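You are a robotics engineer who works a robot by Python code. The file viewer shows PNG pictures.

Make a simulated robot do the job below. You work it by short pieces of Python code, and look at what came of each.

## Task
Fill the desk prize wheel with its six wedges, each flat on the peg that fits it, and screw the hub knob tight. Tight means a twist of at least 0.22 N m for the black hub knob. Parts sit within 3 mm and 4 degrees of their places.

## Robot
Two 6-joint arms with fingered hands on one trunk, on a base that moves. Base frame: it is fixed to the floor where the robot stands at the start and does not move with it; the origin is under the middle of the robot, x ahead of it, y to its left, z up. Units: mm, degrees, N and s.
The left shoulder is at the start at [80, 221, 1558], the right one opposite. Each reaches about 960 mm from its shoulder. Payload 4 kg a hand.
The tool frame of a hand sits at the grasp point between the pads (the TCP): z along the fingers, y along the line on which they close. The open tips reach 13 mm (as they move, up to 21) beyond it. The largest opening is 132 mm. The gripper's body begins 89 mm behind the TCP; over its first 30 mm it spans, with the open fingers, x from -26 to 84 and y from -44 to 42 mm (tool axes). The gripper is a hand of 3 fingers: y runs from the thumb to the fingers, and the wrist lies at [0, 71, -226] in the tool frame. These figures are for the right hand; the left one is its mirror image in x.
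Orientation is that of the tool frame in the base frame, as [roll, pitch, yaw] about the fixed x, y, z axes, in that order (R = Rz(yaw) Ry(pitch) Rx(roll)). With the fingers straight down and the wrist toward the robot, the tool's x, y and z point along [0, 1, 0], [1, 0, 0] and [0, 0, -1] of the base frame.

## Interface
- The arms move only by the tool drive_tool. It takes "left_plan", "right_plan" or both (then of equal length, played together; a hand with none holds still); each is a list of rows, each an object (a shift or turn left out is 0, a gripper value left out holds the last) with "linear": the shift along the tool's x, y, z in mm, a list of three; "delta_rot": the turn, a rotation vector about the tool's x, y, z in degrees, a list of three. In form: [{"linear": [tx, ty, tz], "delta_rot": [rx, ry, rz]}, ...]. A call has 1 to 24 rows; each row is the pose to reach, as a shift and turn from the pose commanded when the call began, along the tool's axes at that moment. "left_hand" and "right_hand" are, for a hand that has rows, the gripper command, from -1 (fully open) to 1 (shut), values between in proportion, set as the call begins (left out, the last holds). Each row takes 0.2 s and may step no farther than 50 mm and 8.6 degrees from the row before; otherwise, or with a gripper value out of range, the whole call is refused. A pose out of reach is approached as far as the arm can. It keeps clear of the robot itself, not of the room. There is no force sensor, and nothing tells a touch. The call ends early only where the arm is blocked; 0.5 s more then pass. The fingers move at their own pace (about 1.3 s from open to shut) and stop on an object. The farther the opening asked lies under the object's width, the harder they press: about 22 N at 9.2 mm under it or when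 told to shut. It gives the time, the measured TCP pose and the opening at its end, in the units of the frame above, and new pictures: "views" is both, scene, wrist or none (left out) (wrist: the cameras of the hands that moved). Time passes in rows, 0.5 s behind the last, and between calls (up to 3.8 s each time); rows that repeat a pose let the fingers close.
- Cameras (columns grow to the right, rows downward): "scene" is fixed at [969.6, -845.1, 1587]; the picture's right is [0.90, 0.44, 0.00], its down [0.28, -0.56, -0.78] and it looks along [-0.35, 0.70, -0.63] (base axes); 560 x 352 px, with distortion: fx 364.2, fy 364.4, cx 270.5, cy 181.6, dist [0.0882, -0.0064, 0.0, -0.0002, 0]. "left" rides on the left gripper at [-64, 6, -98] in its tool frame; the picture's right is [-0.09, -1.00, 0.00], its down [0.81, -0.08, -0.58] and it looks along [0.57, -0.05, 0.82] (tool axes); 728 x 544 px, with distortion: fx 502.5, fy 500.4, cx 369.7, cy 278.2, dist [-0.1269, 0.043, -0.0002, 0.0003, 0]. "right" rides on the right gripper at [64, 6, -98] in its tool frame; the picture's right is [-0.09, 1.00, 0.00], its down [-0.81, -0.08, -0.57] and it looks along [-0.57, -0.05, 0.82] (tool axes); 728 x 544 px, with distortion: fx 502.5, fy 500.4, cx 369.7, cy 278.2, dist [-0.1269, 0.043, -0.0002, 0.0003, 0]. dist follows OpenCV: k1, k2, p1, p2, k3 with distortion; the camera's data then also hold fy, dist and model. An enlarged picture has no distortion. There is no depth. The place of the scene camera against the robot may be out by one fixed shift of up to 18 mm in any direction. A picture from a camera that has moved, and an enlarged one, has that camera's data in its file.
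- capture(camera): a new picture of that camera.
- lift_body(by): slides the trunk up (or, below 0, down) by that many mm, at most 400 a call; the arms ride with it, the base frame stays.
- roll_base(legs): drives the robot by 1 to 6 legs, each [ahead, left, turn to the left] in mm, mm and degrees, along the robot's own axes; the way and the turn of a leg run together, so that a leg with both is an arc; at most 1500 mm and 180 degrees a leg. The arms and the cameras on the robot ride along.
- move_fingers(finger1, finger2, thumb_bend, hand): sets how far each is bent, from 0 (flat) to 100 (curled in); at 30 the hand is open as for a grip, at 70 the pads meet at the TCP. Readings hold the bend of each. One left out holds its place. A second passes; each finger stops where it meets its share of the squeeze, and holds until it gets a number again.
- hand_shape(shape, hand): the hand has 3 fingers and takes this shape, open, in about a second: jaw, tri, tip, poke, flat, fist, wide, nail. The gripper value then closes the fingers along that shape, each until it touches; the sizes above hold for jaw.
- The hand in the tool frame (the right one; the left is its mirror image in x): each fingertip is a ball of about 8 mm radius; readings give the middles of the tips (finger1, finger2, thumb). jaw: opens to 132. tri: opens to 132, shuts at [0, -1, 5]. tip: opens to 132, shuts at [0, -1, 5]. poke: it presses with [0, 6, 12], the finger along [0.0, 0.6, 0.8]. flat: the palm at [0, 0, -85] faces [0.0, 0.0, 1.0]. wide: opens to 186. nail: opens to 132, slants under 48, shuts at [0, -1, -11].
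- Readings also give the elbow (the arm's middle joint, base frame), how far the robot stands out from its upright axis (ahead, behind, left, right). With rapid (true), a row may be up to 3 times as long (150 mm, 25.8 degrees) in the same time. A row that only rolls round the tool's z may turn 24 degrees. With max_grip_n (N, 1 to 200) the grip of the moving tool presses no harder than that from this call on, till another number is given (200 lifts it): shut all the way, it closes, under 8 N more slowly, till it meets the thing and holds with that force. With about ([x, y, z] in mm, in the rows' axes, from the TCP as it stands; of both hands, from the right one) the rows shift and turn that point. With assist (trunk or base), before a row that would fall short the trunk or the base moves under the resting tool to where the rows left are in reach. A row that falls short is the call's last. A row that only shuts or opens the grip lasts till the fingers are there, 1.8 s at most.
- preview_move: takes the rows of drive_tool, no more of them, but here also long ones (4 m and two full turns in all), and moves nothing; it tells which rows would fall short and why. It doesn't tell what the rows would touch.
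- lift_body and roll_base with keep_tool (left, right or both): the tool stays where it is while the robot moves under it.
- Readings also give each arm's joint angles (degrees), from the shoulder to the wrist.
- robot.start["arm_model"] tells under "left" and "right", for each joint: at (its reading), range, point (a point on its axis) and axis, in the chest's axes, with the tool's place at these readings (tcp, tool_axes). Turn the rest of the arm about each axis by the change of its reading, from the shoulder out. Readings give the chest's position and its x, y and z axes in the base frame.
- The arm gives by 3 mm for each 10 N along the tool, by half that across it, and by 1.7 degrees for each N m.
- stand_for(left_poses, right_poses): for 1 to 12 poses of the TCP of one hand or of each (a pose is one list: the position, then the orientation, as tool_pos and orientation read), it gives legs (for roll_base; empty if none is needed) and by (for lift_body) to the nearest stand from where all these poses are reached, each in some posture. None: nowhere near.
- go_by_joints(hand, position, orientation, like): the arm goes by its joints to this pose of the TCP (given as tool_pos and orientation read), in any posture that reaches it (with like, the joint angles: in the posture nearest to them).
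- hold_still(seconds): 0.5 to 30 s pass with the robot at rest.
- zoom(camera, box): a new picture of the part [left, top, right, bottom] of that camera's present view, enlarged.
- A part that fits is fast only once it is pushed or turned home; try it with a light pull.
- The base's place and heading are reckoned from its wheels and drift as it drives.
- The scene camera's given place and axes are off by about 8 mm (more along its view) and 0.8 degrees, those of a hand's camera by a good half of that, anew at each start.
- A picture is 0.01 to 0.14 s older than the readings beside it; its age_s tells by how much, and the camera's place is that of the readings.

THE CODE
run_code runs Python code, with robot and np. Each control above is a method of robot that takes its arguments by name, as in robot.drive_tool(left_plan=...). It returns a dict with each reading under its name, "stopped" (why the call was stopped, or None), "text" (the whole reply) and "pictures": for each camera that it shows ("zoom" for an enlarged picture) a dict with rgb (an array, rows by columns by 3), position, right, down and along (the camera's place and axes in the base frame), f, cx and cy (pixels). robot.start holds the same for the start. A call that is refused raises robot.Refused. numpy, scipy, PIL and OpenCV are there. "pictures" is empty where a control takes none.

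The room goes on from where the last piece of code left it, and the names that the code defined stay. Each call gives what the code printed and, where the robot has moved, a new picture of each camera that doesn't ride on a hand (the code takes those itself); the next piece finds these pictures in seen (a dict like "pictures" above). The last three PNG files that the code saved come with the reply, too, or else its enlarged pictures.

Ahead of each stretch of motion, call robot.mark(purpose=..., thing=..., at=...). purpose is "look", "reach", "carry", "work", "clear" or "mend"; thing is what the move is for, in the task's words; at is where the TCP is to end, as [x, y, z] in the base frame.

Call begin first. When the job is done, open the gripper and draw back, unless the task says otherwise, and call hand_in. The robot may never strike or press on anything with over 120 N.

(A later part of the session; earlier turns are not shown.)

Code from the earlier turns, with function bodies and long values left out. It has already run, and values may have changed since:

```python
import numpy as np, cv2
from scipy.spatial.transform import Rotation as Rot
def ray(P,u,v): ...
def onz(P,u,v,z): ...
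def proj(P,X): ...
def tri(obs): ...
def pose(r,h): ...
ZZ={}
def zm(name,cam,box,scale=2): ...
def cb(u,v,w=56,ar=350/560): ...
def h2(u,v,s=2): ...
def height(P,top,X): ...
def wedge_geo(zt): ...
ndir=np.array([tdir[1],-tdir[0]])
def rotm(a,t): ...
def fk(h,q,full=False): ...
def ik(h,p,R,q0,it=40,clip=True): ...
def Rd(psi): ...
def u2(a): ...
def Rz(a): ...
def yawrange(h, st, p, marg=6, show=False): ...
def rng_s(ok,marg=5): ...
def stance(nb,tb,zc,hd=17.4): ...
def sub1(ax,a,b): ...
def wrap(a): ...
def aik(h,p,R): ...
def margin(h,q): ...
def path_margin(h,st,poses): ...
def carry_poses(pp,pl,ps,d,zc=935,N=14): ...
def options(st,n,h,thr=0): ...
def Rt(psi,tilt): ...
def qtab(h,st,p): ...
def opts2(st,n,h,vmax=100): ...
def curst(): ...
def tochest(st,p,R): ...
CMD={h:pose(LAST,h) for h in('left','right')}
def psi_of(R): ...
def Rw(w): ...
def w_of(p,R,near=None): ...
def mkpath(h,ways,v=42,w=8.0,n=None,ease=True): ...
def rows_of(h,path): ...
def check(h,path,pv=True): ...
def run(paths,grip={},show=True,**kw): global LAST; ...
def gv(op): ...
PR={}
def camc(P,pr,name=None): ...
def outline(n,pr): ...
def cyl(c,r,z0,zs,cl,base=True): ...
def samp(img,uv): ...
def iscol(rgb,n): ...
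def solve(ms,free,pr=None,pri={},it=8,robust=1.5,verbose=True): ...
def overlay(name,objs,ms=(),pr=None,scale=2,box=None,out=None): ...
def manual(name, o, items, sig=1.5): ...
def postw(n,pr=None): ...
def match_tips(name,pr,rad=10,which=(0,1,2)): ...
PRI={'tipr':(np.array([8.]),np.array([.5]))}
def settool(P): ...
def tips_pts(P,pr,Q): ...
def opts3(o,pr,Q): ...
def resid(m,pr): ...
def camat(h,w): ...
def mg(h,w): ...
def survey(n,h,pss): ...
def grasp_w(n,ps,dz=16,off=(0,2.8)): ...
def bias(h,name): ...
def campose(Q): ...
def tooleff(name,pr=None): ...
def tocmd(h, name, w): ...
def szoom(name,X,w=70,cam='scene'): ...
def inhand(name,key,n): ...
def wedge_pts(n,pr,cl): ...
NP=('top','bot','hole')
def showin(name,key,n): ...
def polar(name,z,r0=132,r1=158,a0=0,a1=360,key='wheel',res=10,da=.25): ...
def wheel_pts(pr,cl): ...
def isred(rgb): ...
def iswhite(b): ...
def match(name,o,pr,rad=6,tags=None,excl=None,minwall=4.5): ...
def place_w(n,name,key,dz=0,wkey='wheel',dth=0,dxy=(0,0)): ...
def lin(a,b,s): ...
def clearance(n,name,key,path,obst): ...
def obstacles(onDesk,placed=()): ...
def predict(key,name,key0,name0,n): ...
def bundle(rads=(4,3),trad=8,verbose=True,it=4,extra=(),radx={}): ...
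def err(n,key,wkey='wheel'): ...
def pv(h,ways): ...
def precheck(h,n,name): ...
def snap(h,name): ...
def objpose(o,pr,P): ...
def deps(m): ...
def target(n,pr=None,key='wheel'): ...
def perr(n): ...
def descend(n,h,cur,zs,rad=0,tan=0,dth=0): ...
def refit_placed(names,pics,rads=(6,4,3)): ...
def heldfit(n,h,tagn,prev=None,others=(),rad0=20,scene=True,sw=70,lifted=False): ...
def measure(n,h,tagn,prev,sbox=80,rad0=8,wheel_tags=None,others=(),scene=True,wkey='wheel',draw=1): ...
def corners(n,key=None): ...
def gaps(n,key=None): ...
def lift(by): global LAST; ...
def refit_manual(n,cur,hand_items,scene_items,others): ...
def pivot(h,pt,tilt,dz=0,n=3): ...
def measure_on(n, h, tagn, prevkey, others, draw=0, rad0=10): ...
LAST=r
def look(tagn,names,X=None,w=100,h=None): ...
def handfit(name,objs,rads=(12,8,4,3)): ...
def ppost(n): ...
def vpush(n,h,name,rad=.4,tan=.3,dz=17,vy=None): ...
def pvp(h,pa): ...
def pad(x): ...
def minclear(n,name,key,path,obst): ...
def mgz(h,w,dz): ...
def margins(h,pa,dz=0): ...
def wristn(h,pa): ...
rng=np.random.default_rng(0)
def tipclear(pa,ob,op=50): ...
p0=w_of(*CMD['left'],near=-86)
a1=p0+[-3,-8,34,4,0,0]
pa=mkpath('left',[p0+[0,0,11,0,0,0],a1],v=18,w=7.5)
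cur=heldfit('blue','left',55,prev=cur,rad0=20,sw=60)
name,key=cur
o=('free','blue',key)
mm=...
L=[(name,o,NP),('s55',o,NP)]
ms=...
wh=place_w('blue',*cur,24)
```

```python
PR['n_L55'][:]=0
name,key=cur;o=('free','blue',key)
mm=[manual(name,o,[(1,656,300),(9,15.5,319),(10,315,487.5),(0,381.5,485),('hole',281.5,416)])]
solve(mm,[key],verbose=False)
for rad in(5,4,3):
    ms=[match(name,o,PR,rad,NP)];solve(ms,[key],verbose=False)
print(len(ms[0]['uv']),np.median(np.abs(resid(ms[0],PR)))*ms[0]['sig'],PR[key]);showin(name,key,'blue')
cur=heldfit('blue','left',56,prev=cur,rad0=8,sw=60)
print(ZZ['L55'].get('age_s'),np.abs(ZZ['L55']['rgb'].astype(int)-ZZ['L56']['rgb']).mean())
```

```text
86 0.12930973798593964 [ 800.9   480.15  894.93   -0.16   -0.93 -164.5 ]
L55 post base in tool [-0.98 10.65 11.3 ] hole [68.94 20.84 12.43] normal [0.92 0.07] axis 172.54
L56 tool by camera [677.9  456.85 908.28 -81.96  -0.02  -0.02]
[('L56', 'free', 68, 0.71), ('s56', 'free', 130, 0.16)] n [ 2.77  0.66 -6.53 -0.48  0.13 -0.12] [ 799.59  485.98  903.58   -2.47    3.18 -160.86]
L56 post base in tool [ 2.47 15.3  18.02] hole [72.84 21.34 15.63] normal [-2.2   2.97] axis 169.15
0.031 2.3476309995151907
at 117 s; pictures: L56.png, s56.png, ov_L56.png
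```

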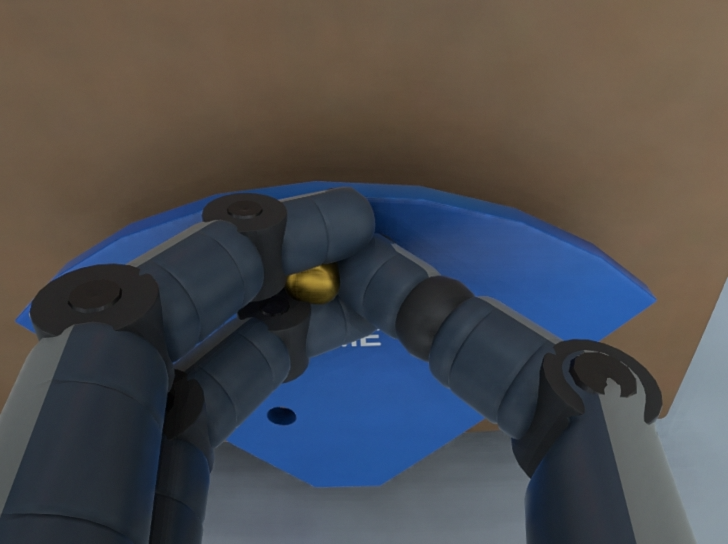

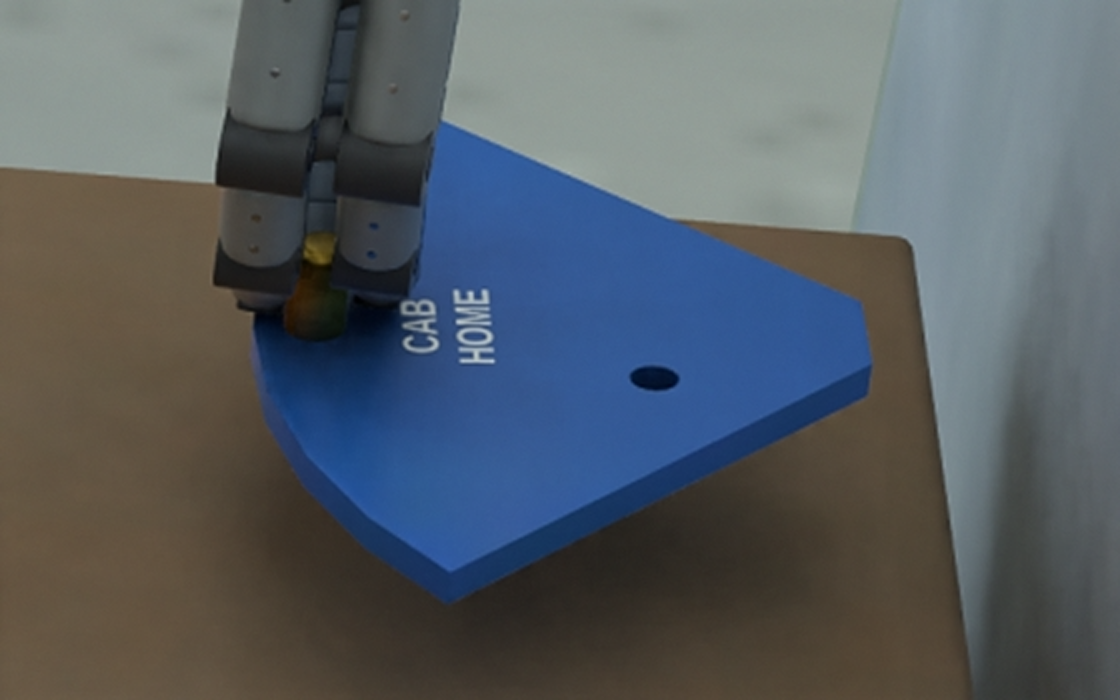

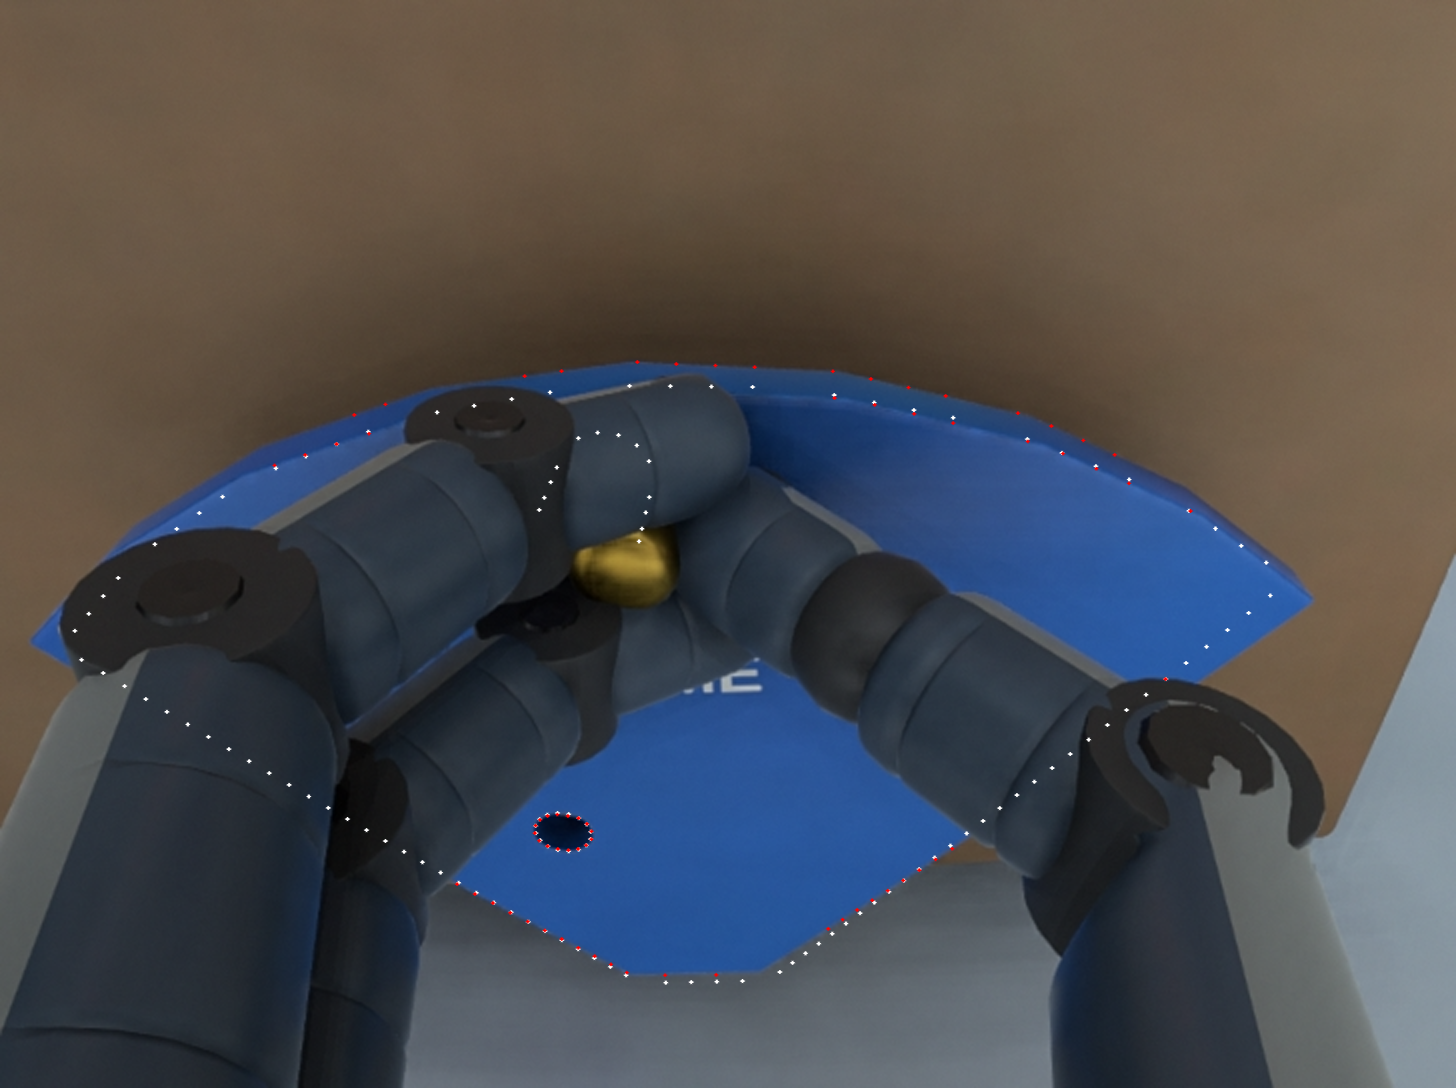

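```python
PR['f56']=PR['f55'].copy();PR['n_L56'][:]=0;o=('free','blue','f56')
overlay('L56',[o],[]);overlay('s56',[o,('tips',)] if False else [o],[])
for k in ('s54','s55','s56','L54','L55','L56'):print(k,ZZ[k].get('age_s'),{a:(np.round(b,2) if a in('position','f','cx','cy') else None) for a,b in ZZ[k].items() if a in('position','f','cx','cy')})
print(LAST['time_s'])
```

```text
s54 0.103 {'position': array([ 969.7, -845.1, 1587. ]), 'f': np.float64(3409.6), 'cx': np.float64(-553.3), 'cy': np.float64(762.3)}
s55 0.1 {'position': array([ 969.7, -845.1, 1587. ]), 'f': np.float64(3409.6), 'cx': np.float64(-559.0), 'cy': np.float64(843.7)}
s56 0.1 {'position': array([ 969.7, -845.1, 1587. ]), 'f': np.float64(3409.6), 'cx': np.float64(-554.8), 'cy': np.float64(823.2)}
L54 0.034 {'position': array([617. , 454.5, 970.8]), 'f': np.float64(502.5), 'cx': np.float64(369.7), 'cy': np.float64(278.2)}
L55 0.031 {'position': array([ 615.4,  442. , 1006.3]), 'f': np.float64(502.5), 'cx': np.float64(369.7), 'cy': np.float64(278.2)}
L56 0.031 {'position': array([ 615.4,  442. , 1006.3]), 'f': np.float64(502.5), 'cx': np.float64(369.7), 'cy': np.float64(278.2)}
116.7
at 117 s; pictures: ov_L56.png, ov_s56.png
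```

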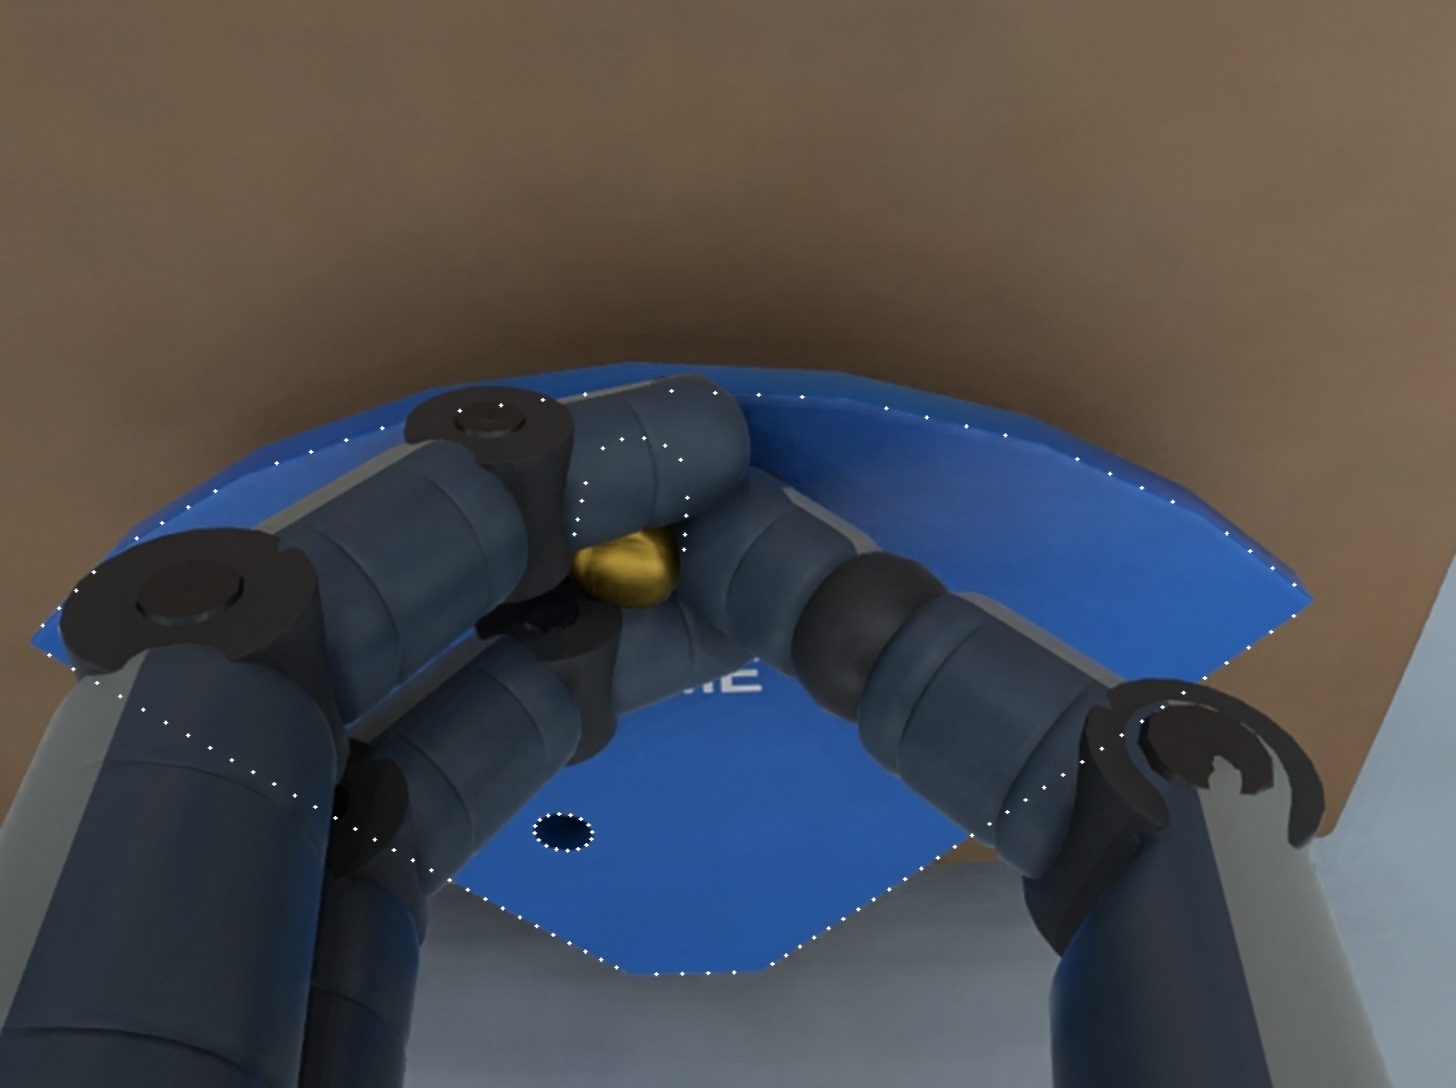

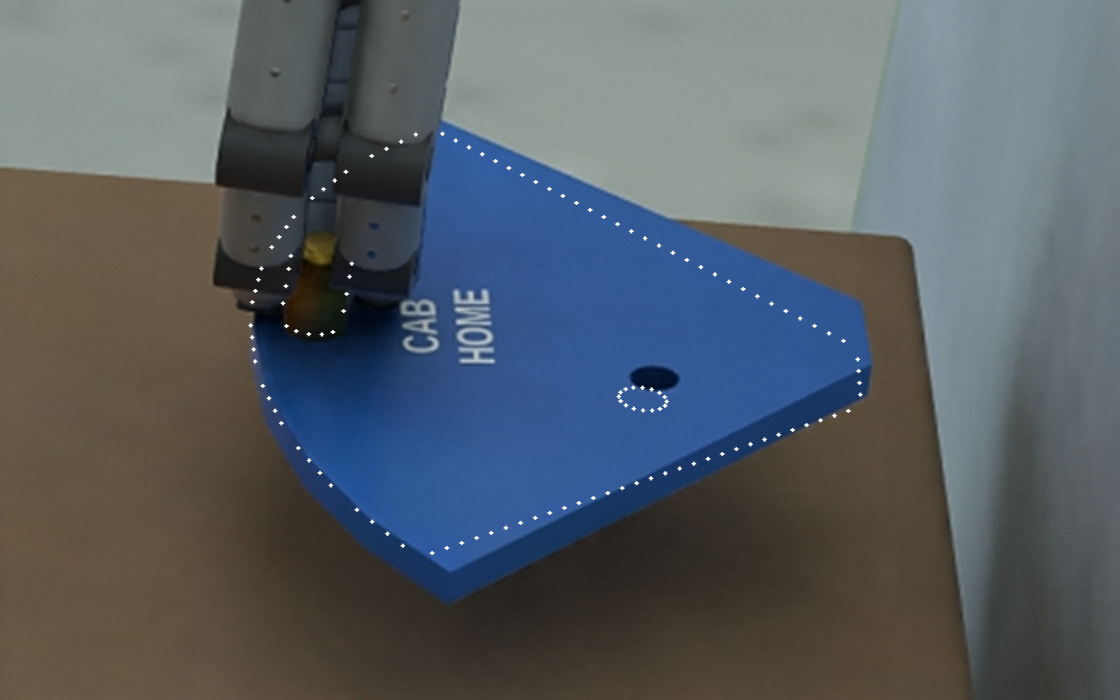

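```python
LAST=robot.hold_still(seconds=0.5);print(LAST['left_fingertips'],LAST['left_bend'],LAST['time_s'])
cur=heldfit('blue','left',57,prev=('L56','f56'),rad0=20,sw=60)
```

```text
[[-12.0, 4.8, 1.9], [12.0, 1.0, 1.7], [-0.3, -1.9, 1.2]] [72.0, 74.0, 75.0] 117.2
L57 tool by camera [677.66 456.83 908.25 -81.96  -0.03  -0.04]
[('L57', 'free', 86, 0.14), ('s57', 'free', 134, 0.15)] n [-0.62 -0.82  0.85 -0.07  0.05 -0.06] [ 800.85  478.51  892.67    0.47   -1.48 -164.83]
L57 post base in tool [-1.09 10.99 11.22] hole [68.75 21.69 12.85] normal [ 1.43 -0.63] axis 172.95
at 117 s; pictures: scene, L57.png, s57.png, ov_L57.png
```

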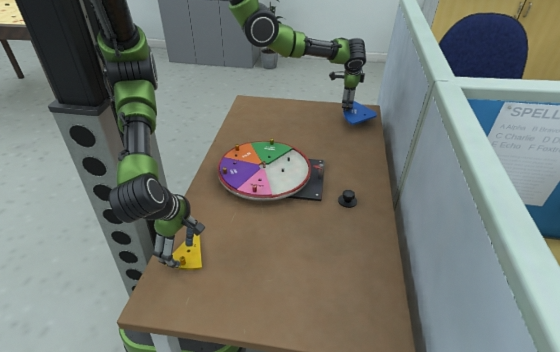

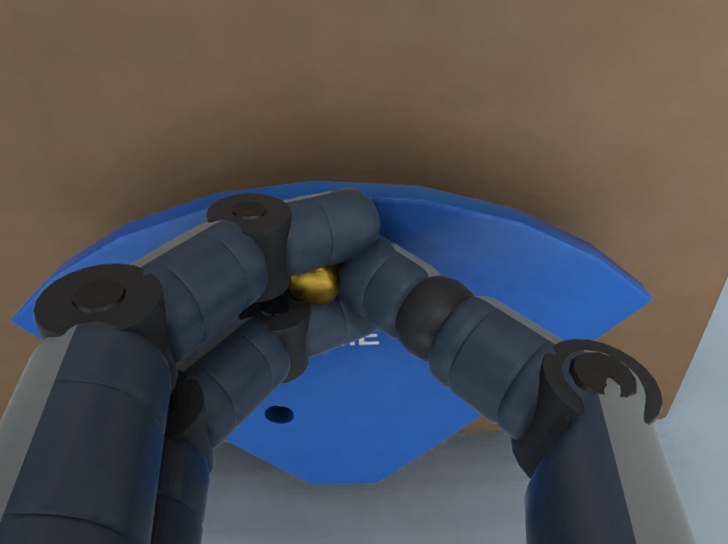

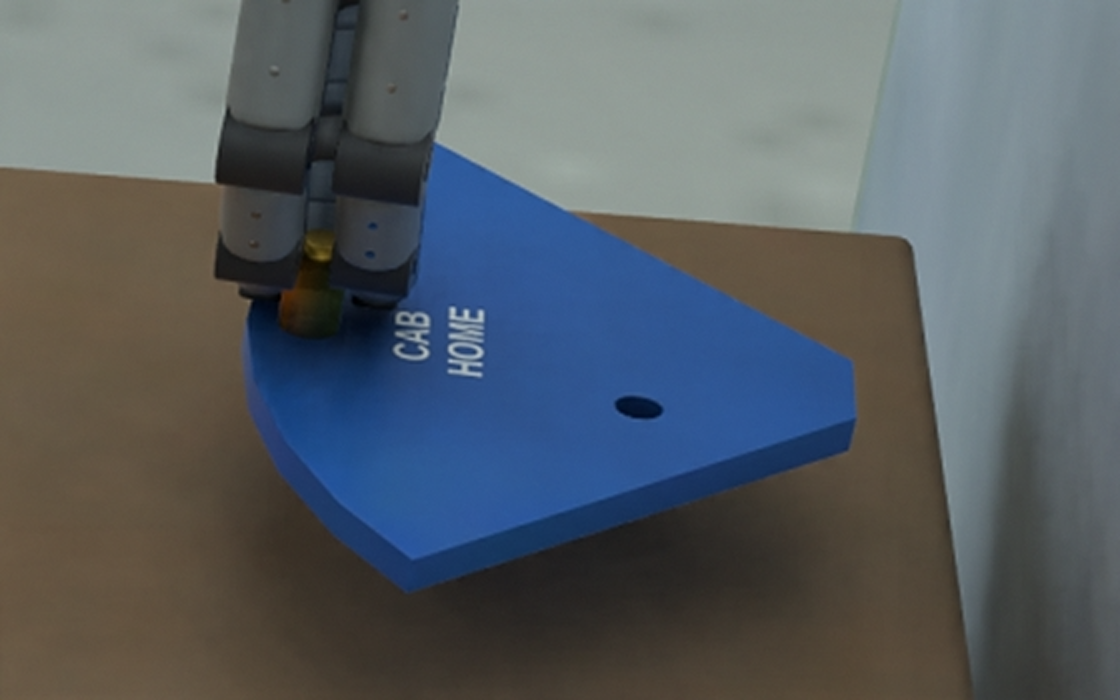

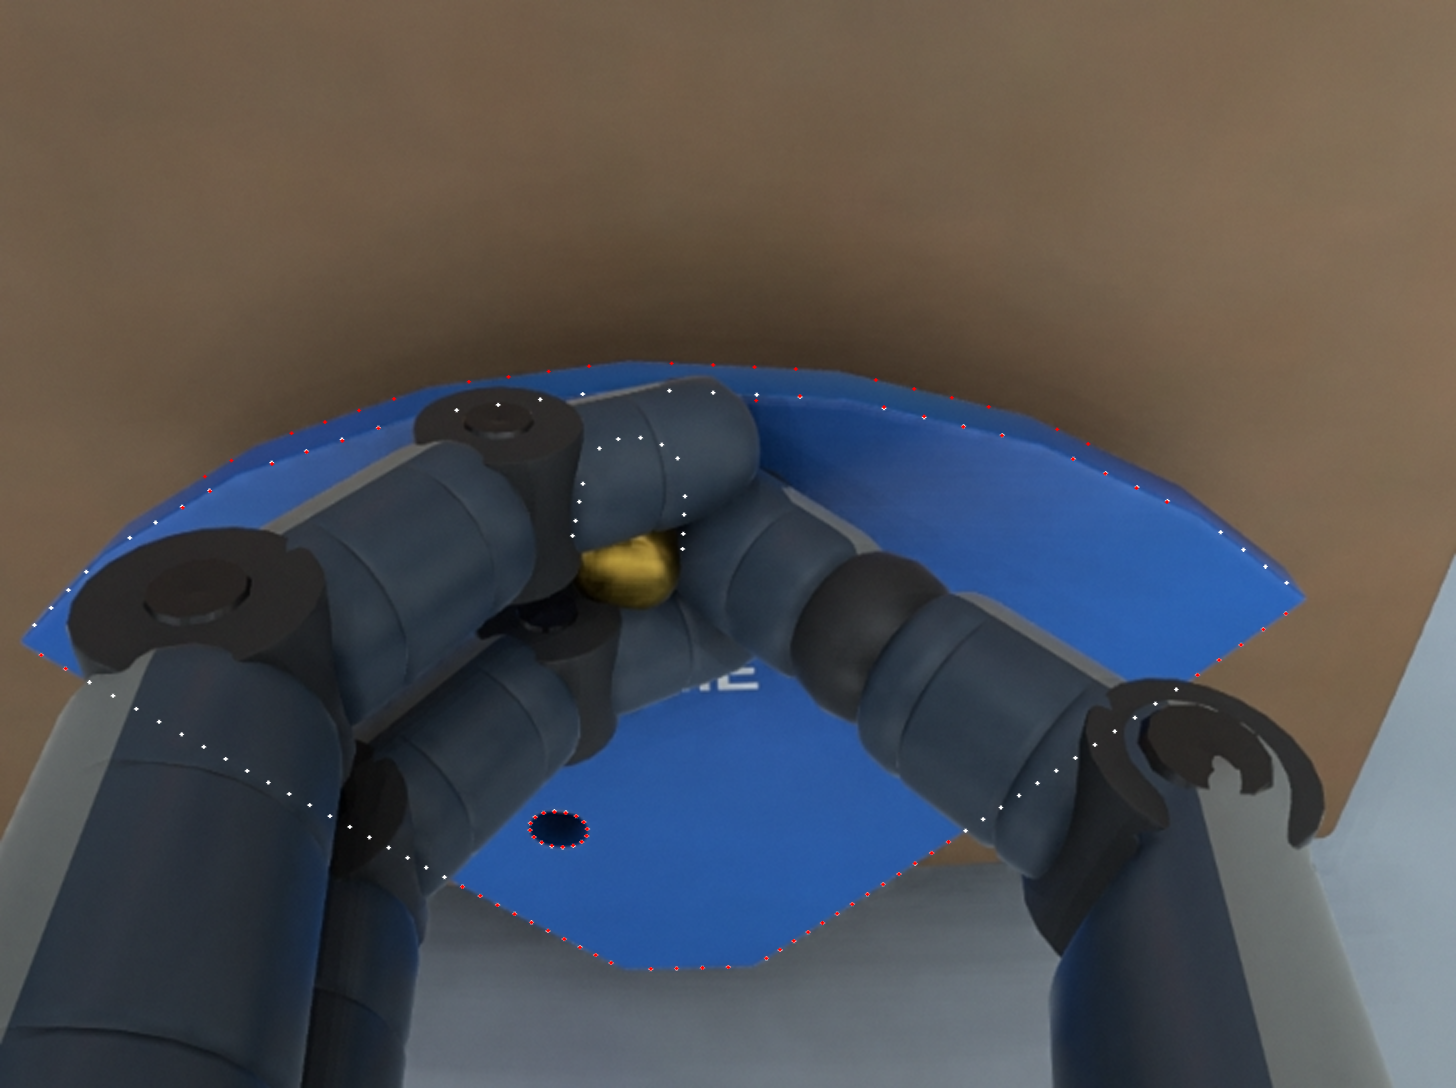

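```python
wh=place_w('blue',*cur,26);print(wh,mgz('left',wh,0))
ob=obstacles(['yellow'],['purple','orange','green','pink'])
t_,R_=inhand(*cur,'blue');V=np.c_[outline('blue',PR),np.zeros(11)]@R_.T+t_
def wedgen(pa): return np.array([((V@Rw(x).T+x[:3])[:,:2]@ndir).max() for x in pa])
best=[]
for it in range(900):
    a=np.r_[rng.uniform(630,720),rng.uniform(330,440),rng.uniform(905,930),rng.uniform(-55,-15),rng.uniform(-14,0),rng.uniform(0,3)]
    b=np.r_[rng.uniform(640,760),rng.uniform(220,360),rng.uniform(915,945),rng.uniform(5,45),rng.uniform(-20,-6),rng.uniform(-2,3)]
    c_=np.r_[rng.uniform(660,720),rng.uniform(60,160),rng.uniform(935,960),rng.uniform(50,72),rng.uniform(-10,0),rng.uniform(0,3)]
    pa=mkpath('left',[a,b,c_,wh],v=34,w=7.2)
    m=margins('left',pa).min();wn=max(wristn('left',pa).max(),wedgen(pa)[1:].max()-8)
    if m<2 or wn>885: continue
    cl=min(minclear('blue',*cur,pa[:-2],ob))
    best.append((min(m,5)+0.5*min(cl,18)-0.3*len(pa)+0.15*(b[4]+a[4]),m,len(pa),wn,cl,a,b,c_))
best.sort(key=lambda t:-t[0])
for t in best[:6]:print(*[np.round(x,1) for x in t])
```

```text
[667.42 -39.66 925.44  72.16   0.63   1.43] (17.1, array([-21.,   4.,  83.,  39., -98.,  78.]))
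-0.2 3.5 29 856.4 16.6 [640.6 352.2 909.  -51.2  -3.9   1.5] [658.8 304.6 930.9  39.6 -18.2   0. ] [685.9  66.2 957.   71.  -10.    0.4]
-2.5 2.6 28 879.0 13.6 [685.4 335.6 915.9 -30.7  -3.9   2.5] [726.3 229.  922.1  42.3 -19.6   1.1] [719.2 125.9 958.1  61.4  -8.5   0.3]
-3.1 4.3 28 867.6 8.5 [663.  354.5 909.1 -52.1  -2.4   0.7] [664.1 236.3 935.1  41.5 -19.3  -1.7] [706.7  84.7 949.4  69.9  -6.4   1.2]
-3.8 2.8 30 878.8 11.3 [640.7 402.8 919.8 -23.8  -2.4   1.1] [753.2 265.5 916.5  44.6 -19.1  -1. ] [714.1 151.5 957.   69.1  -5.7   1.7]
-4.0 3.1 28 882.8 11.8 [689.3 370.1 910.4 -31.2 -12.7   0.2] [718.8 284.7 934.5  31.9 -18.3   2.9] [687.5  95.5 954.   69.1  -8.9   0.7]
-4.2 2.0 28 867.1 9.9 [643.6 419.5 922.6 -51.7  -1.7   0.3] [729.5 244.3 940.3  44.5 -16.6  -0.1] [670.6  71.1 949.4  68.6  -2.7   1.5]
at 117 s; pictures: none, as the robot has not moved
```

```python
def score(P):
    pa=mkpath('left',[P[0],P[1],P[2],wh],v=34,w=7.2)
    m=margins('left',pa).min();wn=max(wristn('left',pa).max(),wedgen(pa)[1:].max()-8)
    cl=min(minclear('blue',*cur,pa[:-2],ob));A=np.array(pa)
    ln=np.linalg.norm(np.diff(A[:,:3],axis=0),axis=1).sum();rough=np.abs(np.diff(A[:,:3],2,axis=0)).sum()
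    return 1.5*min(m,4)+0.5*min(cl,20)-0.3*len(pa)+0.15*A[:,4].min()-max(wn-878,0)-0.01*ln-0.02*rough,m,cl,wn,len(pa),ln
P=np.array(best[0][-3:]);sb=score(P)
for it in range(700):
    Q=P+rng.normal(size=P.shape)*[10,12,3,4,1.2,.5]*(rng.random(P.shape)<.4);s=score(Q)
    if s[0]>sb[0]:P,sb=Q,s
print(sb);print(P.round(1))
pa=mkpath('left',[P[0],P[1],P[2],wh],v=34,w=7.2)
for x in pa:print(x.round(1))
print(margins('left',pa));clearance('blue',*cur,pa,ob);print(wedgen(pa).round());print(pvp('left',pa[:24]))
```

```text
(np.float64(-2.0593471097519447), np.float64(4.2), np.float64(26.279031340946744), np.float64(877.6756210798694), 29, np.float64(503.34069878505676))
[[663.8 359.8 914.1 -24.8 -10.5  -2.5]
 [662.3 258.5 933.4  43.5 -18.   -2.6]
 [662.1  98.5 964.9  80.1  -9.1  -5.2]]
[676.  450.4 907.5 -78.1  -0.7  -0.1]
[673.7 438.  907.9 -71.2  -2.2  -0.6]
[671.5 425.7 908.6 -64.2  -3.7  -1. ]
[669.5 413.5 909.3 -57.2  -5.1  -1.4]
[667.6 401.5 910.2 -50.2  -6.4  -1.8]
[666.1 389.7 911.2 -43.1  -7.7  -2.1]
[664.9 378.  912.2 -36.1  -8.8  -2.3]
[664.1 366.5 913.4 -29.   -9.9  -2.5]
[663.7 355.4 914.5 -21.9 -10.9  -2.5]
[663.4 345.3 915.8 -14.9 -12.   -2.5]
[663.2 336.2 917.2  -7.8 -13.   -2.5]
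[663.  327.6 918.8  -0.7 -14.1  -2.5]
[662.8 319.1 920.5   6.4 -15.1  -2.5]
[662.7 310.2 922.5  13.4 -16.   -2.6]
[662.5 300.5 924.6  20.6 -16.8  -2.6]
[662.4 289.6 927.1  27.7 -17.4  -2.6]
[662.4 276.9 929.8  34.8 -17.8  -2.6]
[662.3 262.  932.8  42.  -18.   -2.6]
[662.2 244.3 936.7  49.1 -17.7  -2.8]
[662.2 223.7 942.1  56.2 -16.8  -3.1]
[662.2 200.4 948.3  63.2 -15.6  -3.6]
[662.1 173.2 954.8  70.1 -13.9  -4.2]
[662.1 140.7 961.1  76.4 -11.8  -4.8]
[662.1 107.1 964.7  79.9  -9.6  -5.1]
[662.4  73.4 963.2  80.   -7.5  -4.9]
[663.4  40.4 956.5  79.5  -5.2  -3.7]
[664.8   8.3 946.2  77.8  -3.   -1.9]
[666.5 -22.8 933.3  74.7  -0.6   0.2]
[667.4 -39.7 925.4  72.2   0.6   1.4]
[48.8 48.  42.7 37.7 33.  28.5 24.3 20.5 17.  13.9 11.3  9.1  7.4  6.
  5.   4.4  4.2  4.2  4.4  4.7  5.5  7.   9.5 11.9 13.6 15.2 16.5 17.1
 17.1]
['desk 34', 'desk 33', 'desk 32', 'desk 30', 'desk 29', 'desk 28', 'desk 28', 'desk 27', 'desk 27', 'desk 27', 'desk 27', 'desk 27', 'desk 27', 'desk 28', 'desk 29', 'desk 31', 'desk 33', 'desk 36', 'desk 40', 'desk 46', 'desk 54', 'wheel 26', 'wheel 35', 'pegyellow 36', 'pegyellow 39', 'pegblue 33', 'pegblue 28', 'stud 7', 'pegblue 12']
[890. 886. 880. 873. 864. 855. 844. 838. 840. 840. 840. 837. 833. 828.
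 821. 811. 800. 787. 772. 756. 738. 721. 705. 692. 682. 673. 666. 661.
 660.]
every row is in reach
at 117 s; pictures: scene
```

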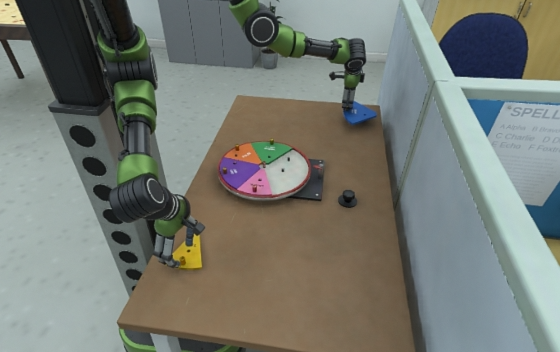

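```python
A=np.array([666,360,914,-24,-10.5,-1.]);B=np.array([668,255,933,42,-18,-1.]);C=np.array([678,95,957,72,-8.5,0.])
pa=mkpath('left',[A,B,C,wh+[1,0,2,0,0,0]],v=44,w=8.2);print(len(pa))
print(margins('left',pa));clearance('blue',*cur,pa,ob);print(wedgen(pa).max(),wristn('left',pa).max());print(pvp('left',pa[:24]))
st=[np.degrees(Rot.from_matrix(Rw(a).T@Rw(b)).magnitude()) for a,b in zip(pa[:-1],pa[1:])];print(np.round(st,1))
```

```text
24
[48.9 47.1 41.4 35.9 30.8 25.9 21.5 17.4 14.  11.1  8.8  6.9  5.6  4.7
  4.2  4.2  3.9  3.8  4.8  6.5  8.1 10.8 14.5 16.8]
['desk 34', 'desk 33', 'desk 31', 'desk 30', 'desk 29', 'desk 28', 'desk 28', 'desk 27', 'desk 27', 'desk 27', 'desk 27', 'desk 28', 'desk 29', 'desk 31', 'desk 33', 'desk 37', 'desk 43', 'desk 52', 'wheel 25', 'wheel 34', 'pointer 22', 'pointer 18', 'pointer 6', 'pegblue 14']
890.0304390323738 834.3882555054317
every row is in reach
[8.1 8.1 8.1 8.1 8.1 8.1 8.1 8.1 8.1 8.1 8.1 8.1 8.1 8.1 8.1 8.1 8.1 8.1
 5.8 2.9 2.9 2.9 1.6]
at 117 s; pictures: scene
```

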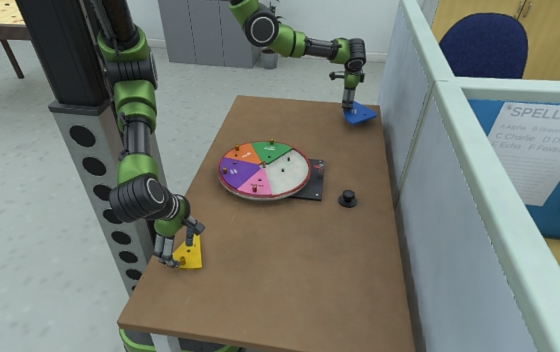

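```python
C=np.array([660,80,962,72,-8,0.]);B=np.array([664,250,934,42,-18,-1.]);wh2=wh+[0,0,4,0,0,0]
pa=mkpath('left',[A,B,C,wh2],v=44,w=8.2);print(len(pa))
m=margins('left',pa);cl=minclear('blue',*cur,pa,ob);print(m.min(),np.round(cl));t=pvp('left',pa[:24]);print(t)
if len(pa)<=24 and m.min()>3 and min(cl)>9 and 'every row' in t:
    robot.mark(purpose='carry',thing='blue wedge',at=list(wh2[:3]))
    run({'left':pa});print(LAST['left_fingertips'])
    cur=measure('blue','left',58,cur,others=[('placed','pink'),('placed','green')],rad0=12,draw=2)
    gaps('blue',cur[1])
```

```text
24
3.1 [35. 34. 32. 31. 29. 29. 28. 28. 28. 28. 28. 29. 30. 32. 34. 37. 44. 17.
 28. 34. 38. 37. 10. 17.]
every row is in reach
left cmd [667.42 -39.66 929.44  72.16   0.63   1.43] meas [667.3  -43.   929.6   72.21   0.7    1.4 ] open 0.8 q [-21.8, 2.8, 0.0, 85.3, 39.4, -98.4, 78.9] chest 1576.9 t 123.3
[[-11.8, 4.1, 2.3], [12.0, 1.0, 1.7], [-0.6, -1.1, -0.1]]
L58 tool by camera [668.69 -41.81 929.37  72.29   0.62   1.24]
[('L58', 'wheel', 54, 0.33), ('L58', 'placed', 27, 0.1), ('L58', 'placed', 5, 0.97), ('L58', 'free', 84, 0.09), ('s58', 'free', 62, 0.12)] n [ 0.99  1.17  1.5  -0.09 -0.06  0.13]
L58 post base in tool [-1.5  11.92 11.26] hole [68.25 22.88 14.37] normal [ 2.96 -2.59] axis 173.17
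blue hole err (radial,tang,z) [ 0.28 -1.56 27.86] yaw -0.19 tilt [ 1.73 -1.86] | tip [ 0.21 -1.38 25.46] c1 [-0.07 -1.68 25.88] mid [ 0.18 -1.86 29.9 ] c9 [ 0.47 -1.77 31.56]
blue gaps ['to pink tip 2.12 out 0.68'] rim [-0.18  0.5   1.43]
at 123 s; pictures: scene, s58.png, ov_L58.png, ov_s58.png
```

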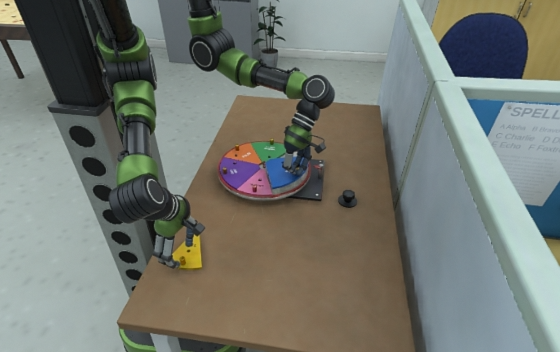

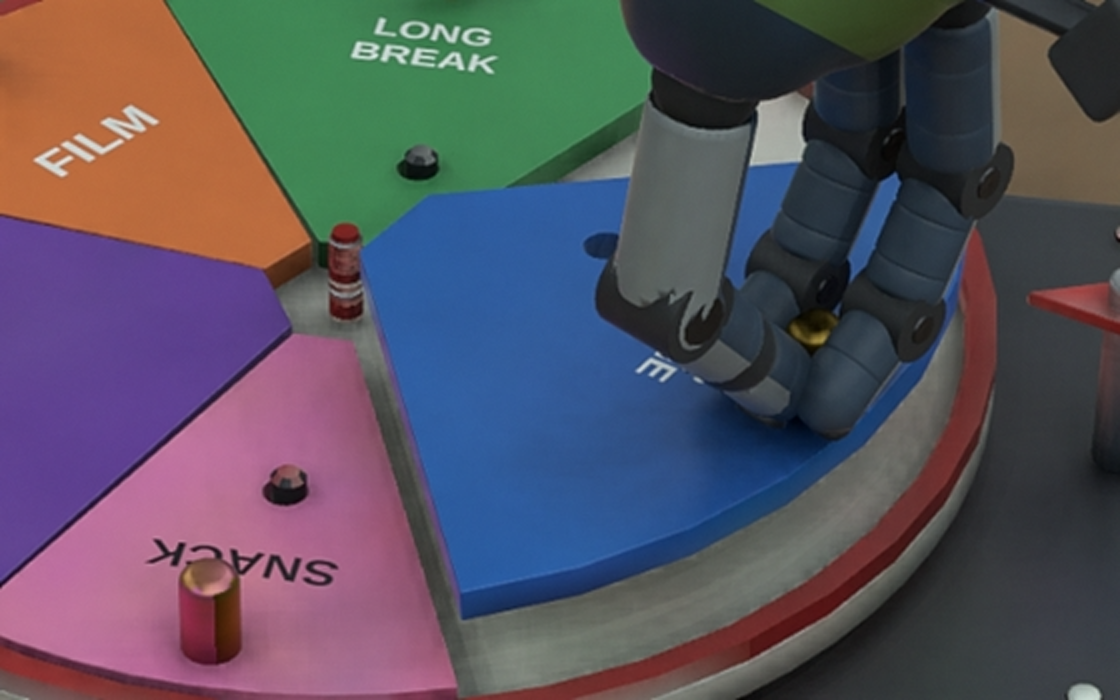

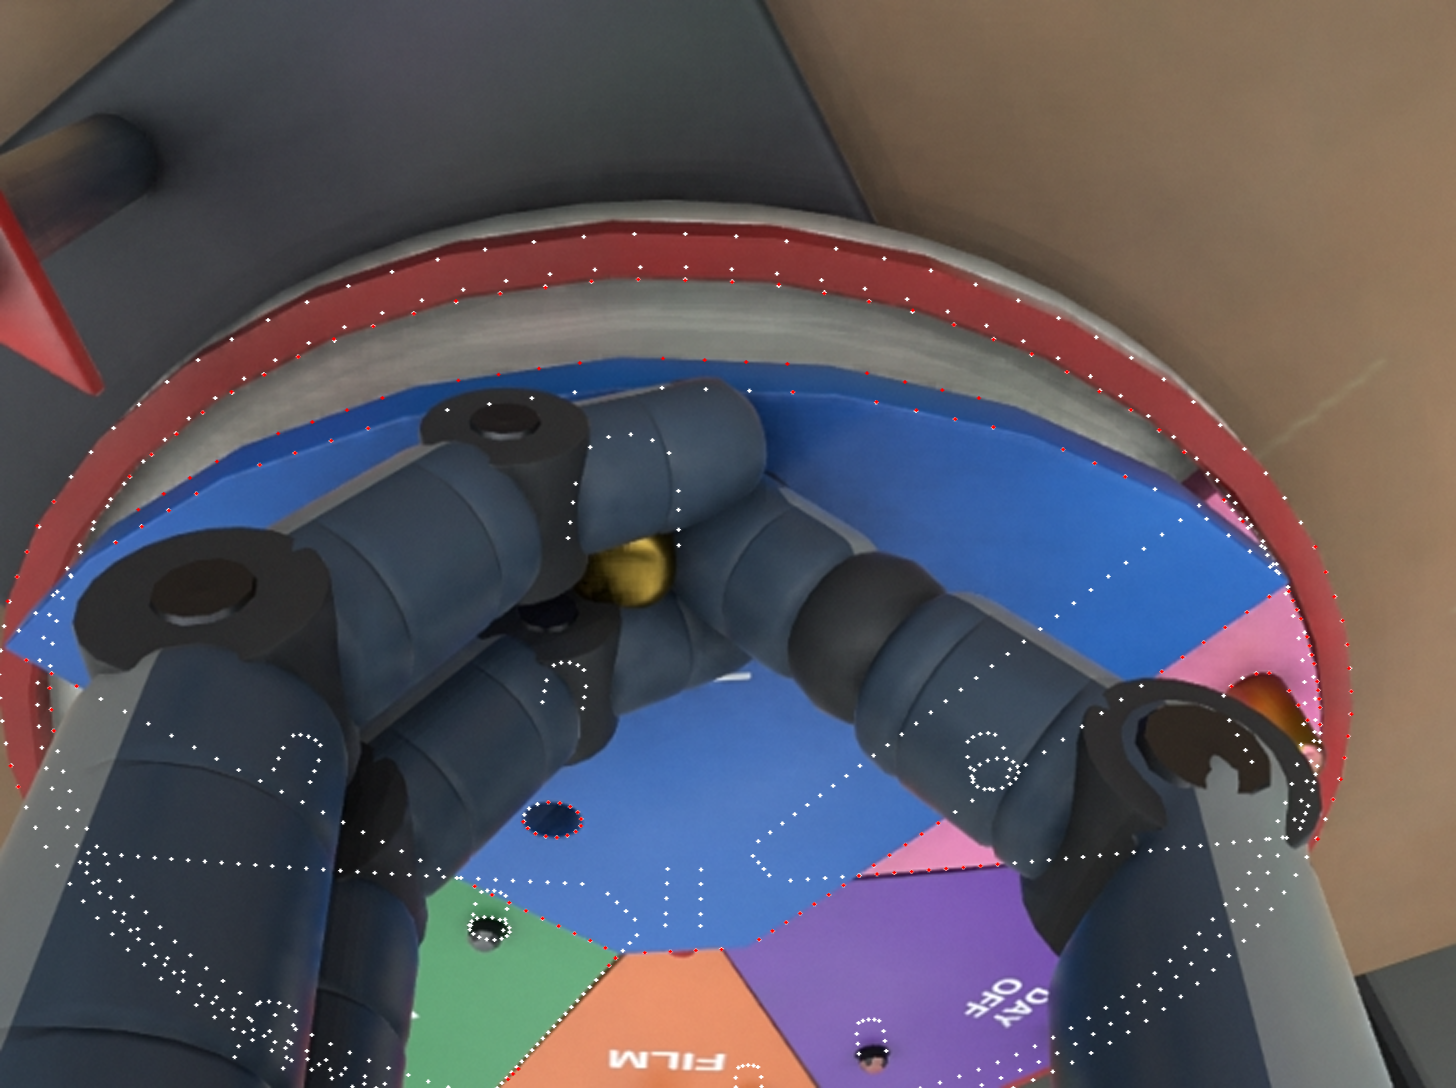

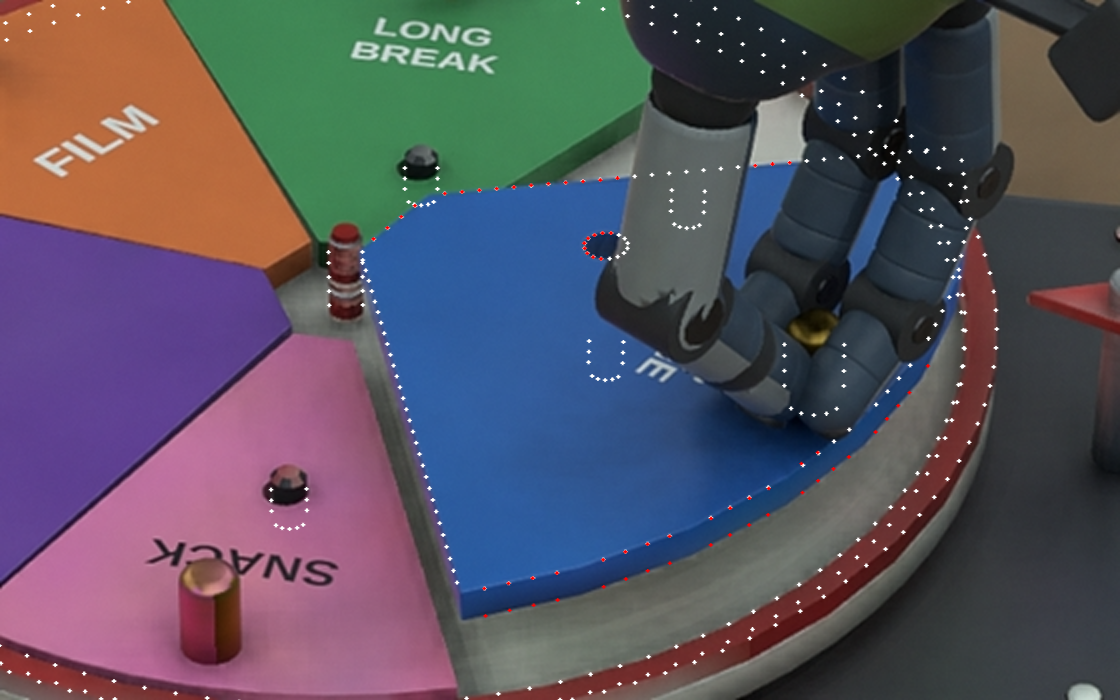

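```python
robot.mark(purpose='carry',thing='blue wedge',at=[668,-39,900])
descend('blue','left',cur,[23,18,15],rad=-0.4,tan=0.0,dth=0.0)
cur=measure('blue','left',59,cur,others=[('placed','pink'),('placed','green')],rad0=8,draw=0)
gaps('blue',cur[1]);print(LAST['left_fingertips'])
```

```text
shift [  0.24   2.15 -14.06   0.18   1.94   1.64]
left cmd [667.66 -37.51 915.38  72.34   2.57   3.07] meas [665.9  -38.6  916.7   72.17   2.6    3.3 ] open 0.8 q [-20.4, 4.6, 0.0, 80.4, 40.6, -98.8, 77.4] chest 1576.9 t 124.2
L59 tool by camera [668.69 -40.15 915.76  72.28   2.7    3.16]
[('L59', 'wheel', 52, 0.48), ('L59', 'placed', 39, 0.07), ('L59', 'placed', 11, 0.17), ('L59', 'free', 61, 0.13), ('s59', 'free', 65, 0.17)] n [-1.64  2.82  1.08  0.06  0.02 -0.05]
L59 post base in tool [-1.52 12.02 11.22] hole [68.21 23.1  14.41] normal [ 3.04 -2.69] axis 173.27
blue hole err (radial,tang,z) [-1.25  2.18 16.71] yaw -0.09 tilt [0.02 0.06] | tip [-1.3   2.24 16.74] c1 [-1.42  2.11 16.62] mid [-1.28  2.05 16.62] c9 [-1.14  2.11 16.69]
blue gaps ['to pink tip 3.47 out 2.26'] rim [3.4  2.19 0.33]
[[-11.8, 4.1, 2.3], [12.0, 1.0, 1.7], [-0.6, -1.1, -0.1]]
at 124 s; pictures: scene, L59.png, s59.png
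```

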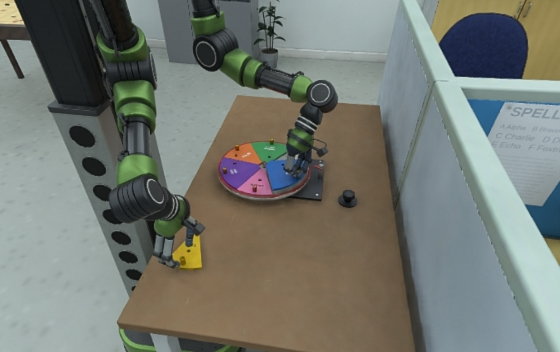

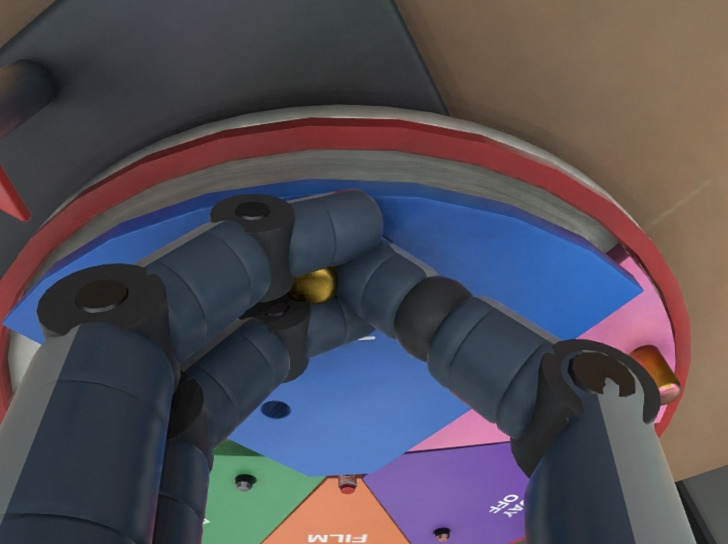

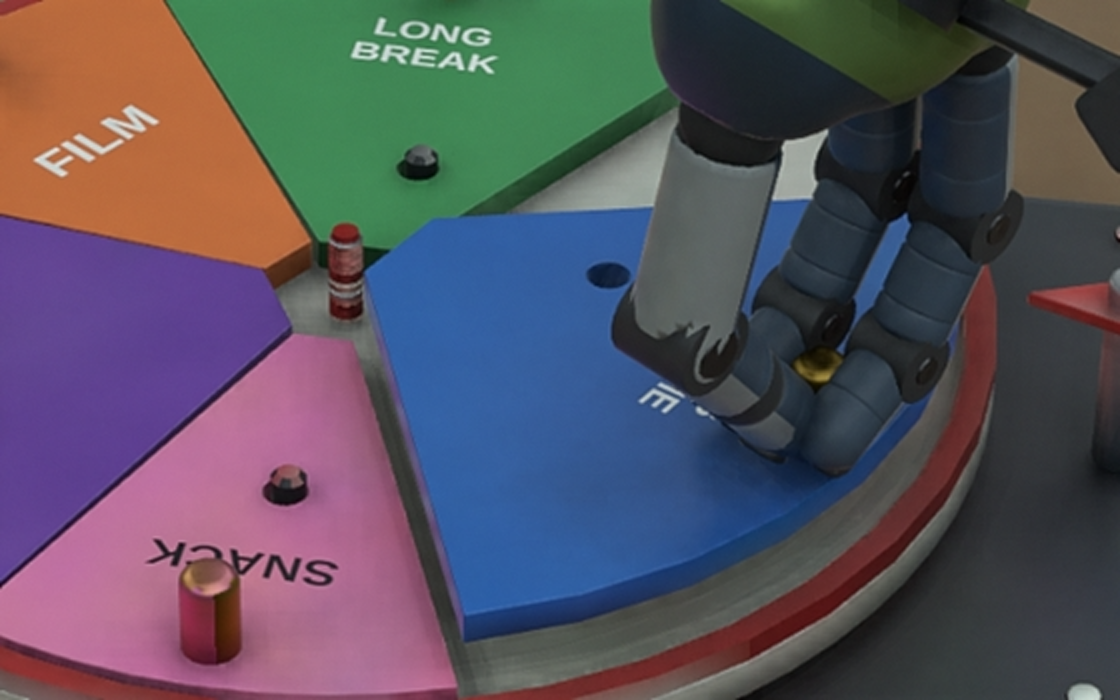

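```python
descend('blue','left',cur,[14.5,12,10],rad=-0.4,tan=0.2,dth=0.0)
cur=measure('blue','left',60,cur,others=[('placed','pink'),('placed','green')],rad0=8,draw=0)
gaps('blue',cur[1]);print(LAST['left_fingertips'])
```

```text
shift [ 0.52 -2.   -6.63  0.08  0.01 -0.06]
left cmd [668.18 -39.51 908.75  72.43   2.58   3.01] meas [667.7  -40.2  909.    72.27   2.6    3.2 ] open 0.8 q [-20.7, 5.0, 0.0, 78.7, 40.5, -97.7, 76.7] chest 1576.9 t 125.2
L60 tool by camera [668.54 -40.57 908.86  72.13   2.65   3.16]
[('L60', 'wheel', 46, 0.31), ('L60', 'placed', 40, 0.07), ('L60', 'placed', 21, 0.17), ('L60', 'free', 51, 0.1), ('s60', 'free', 67, 0.08)] n [-0.91  1.02  0.9  -0.02  0.1  -0.1 ]
L60 post base in tool [-1.53 11.99 11.27] hole [68.18 23.17 14.46] normal [ 3.06 -2.76] axis 173.35
blue hole err (radial,tang,z) [0.11 0.92 9.  ] yaw -0.24 tilt [0.11 0.11] | tip [-0.02  1.11  9.03] c1 [-0.36  0.74  8.7 ] mid [0.03 0.58 8.81] c9 [0.42 0.73 9.06]
blue gaps ['to pink tip 3.48 out 1.96'] rim [1.71 0.91 0.12]
[[-11.8, 4.1, 2.3], [12.0, 1.0, 1.7], [-0.6, -1.1, -0.1]]
at 125 s; pictures: scene, L60.png, s60.png
```

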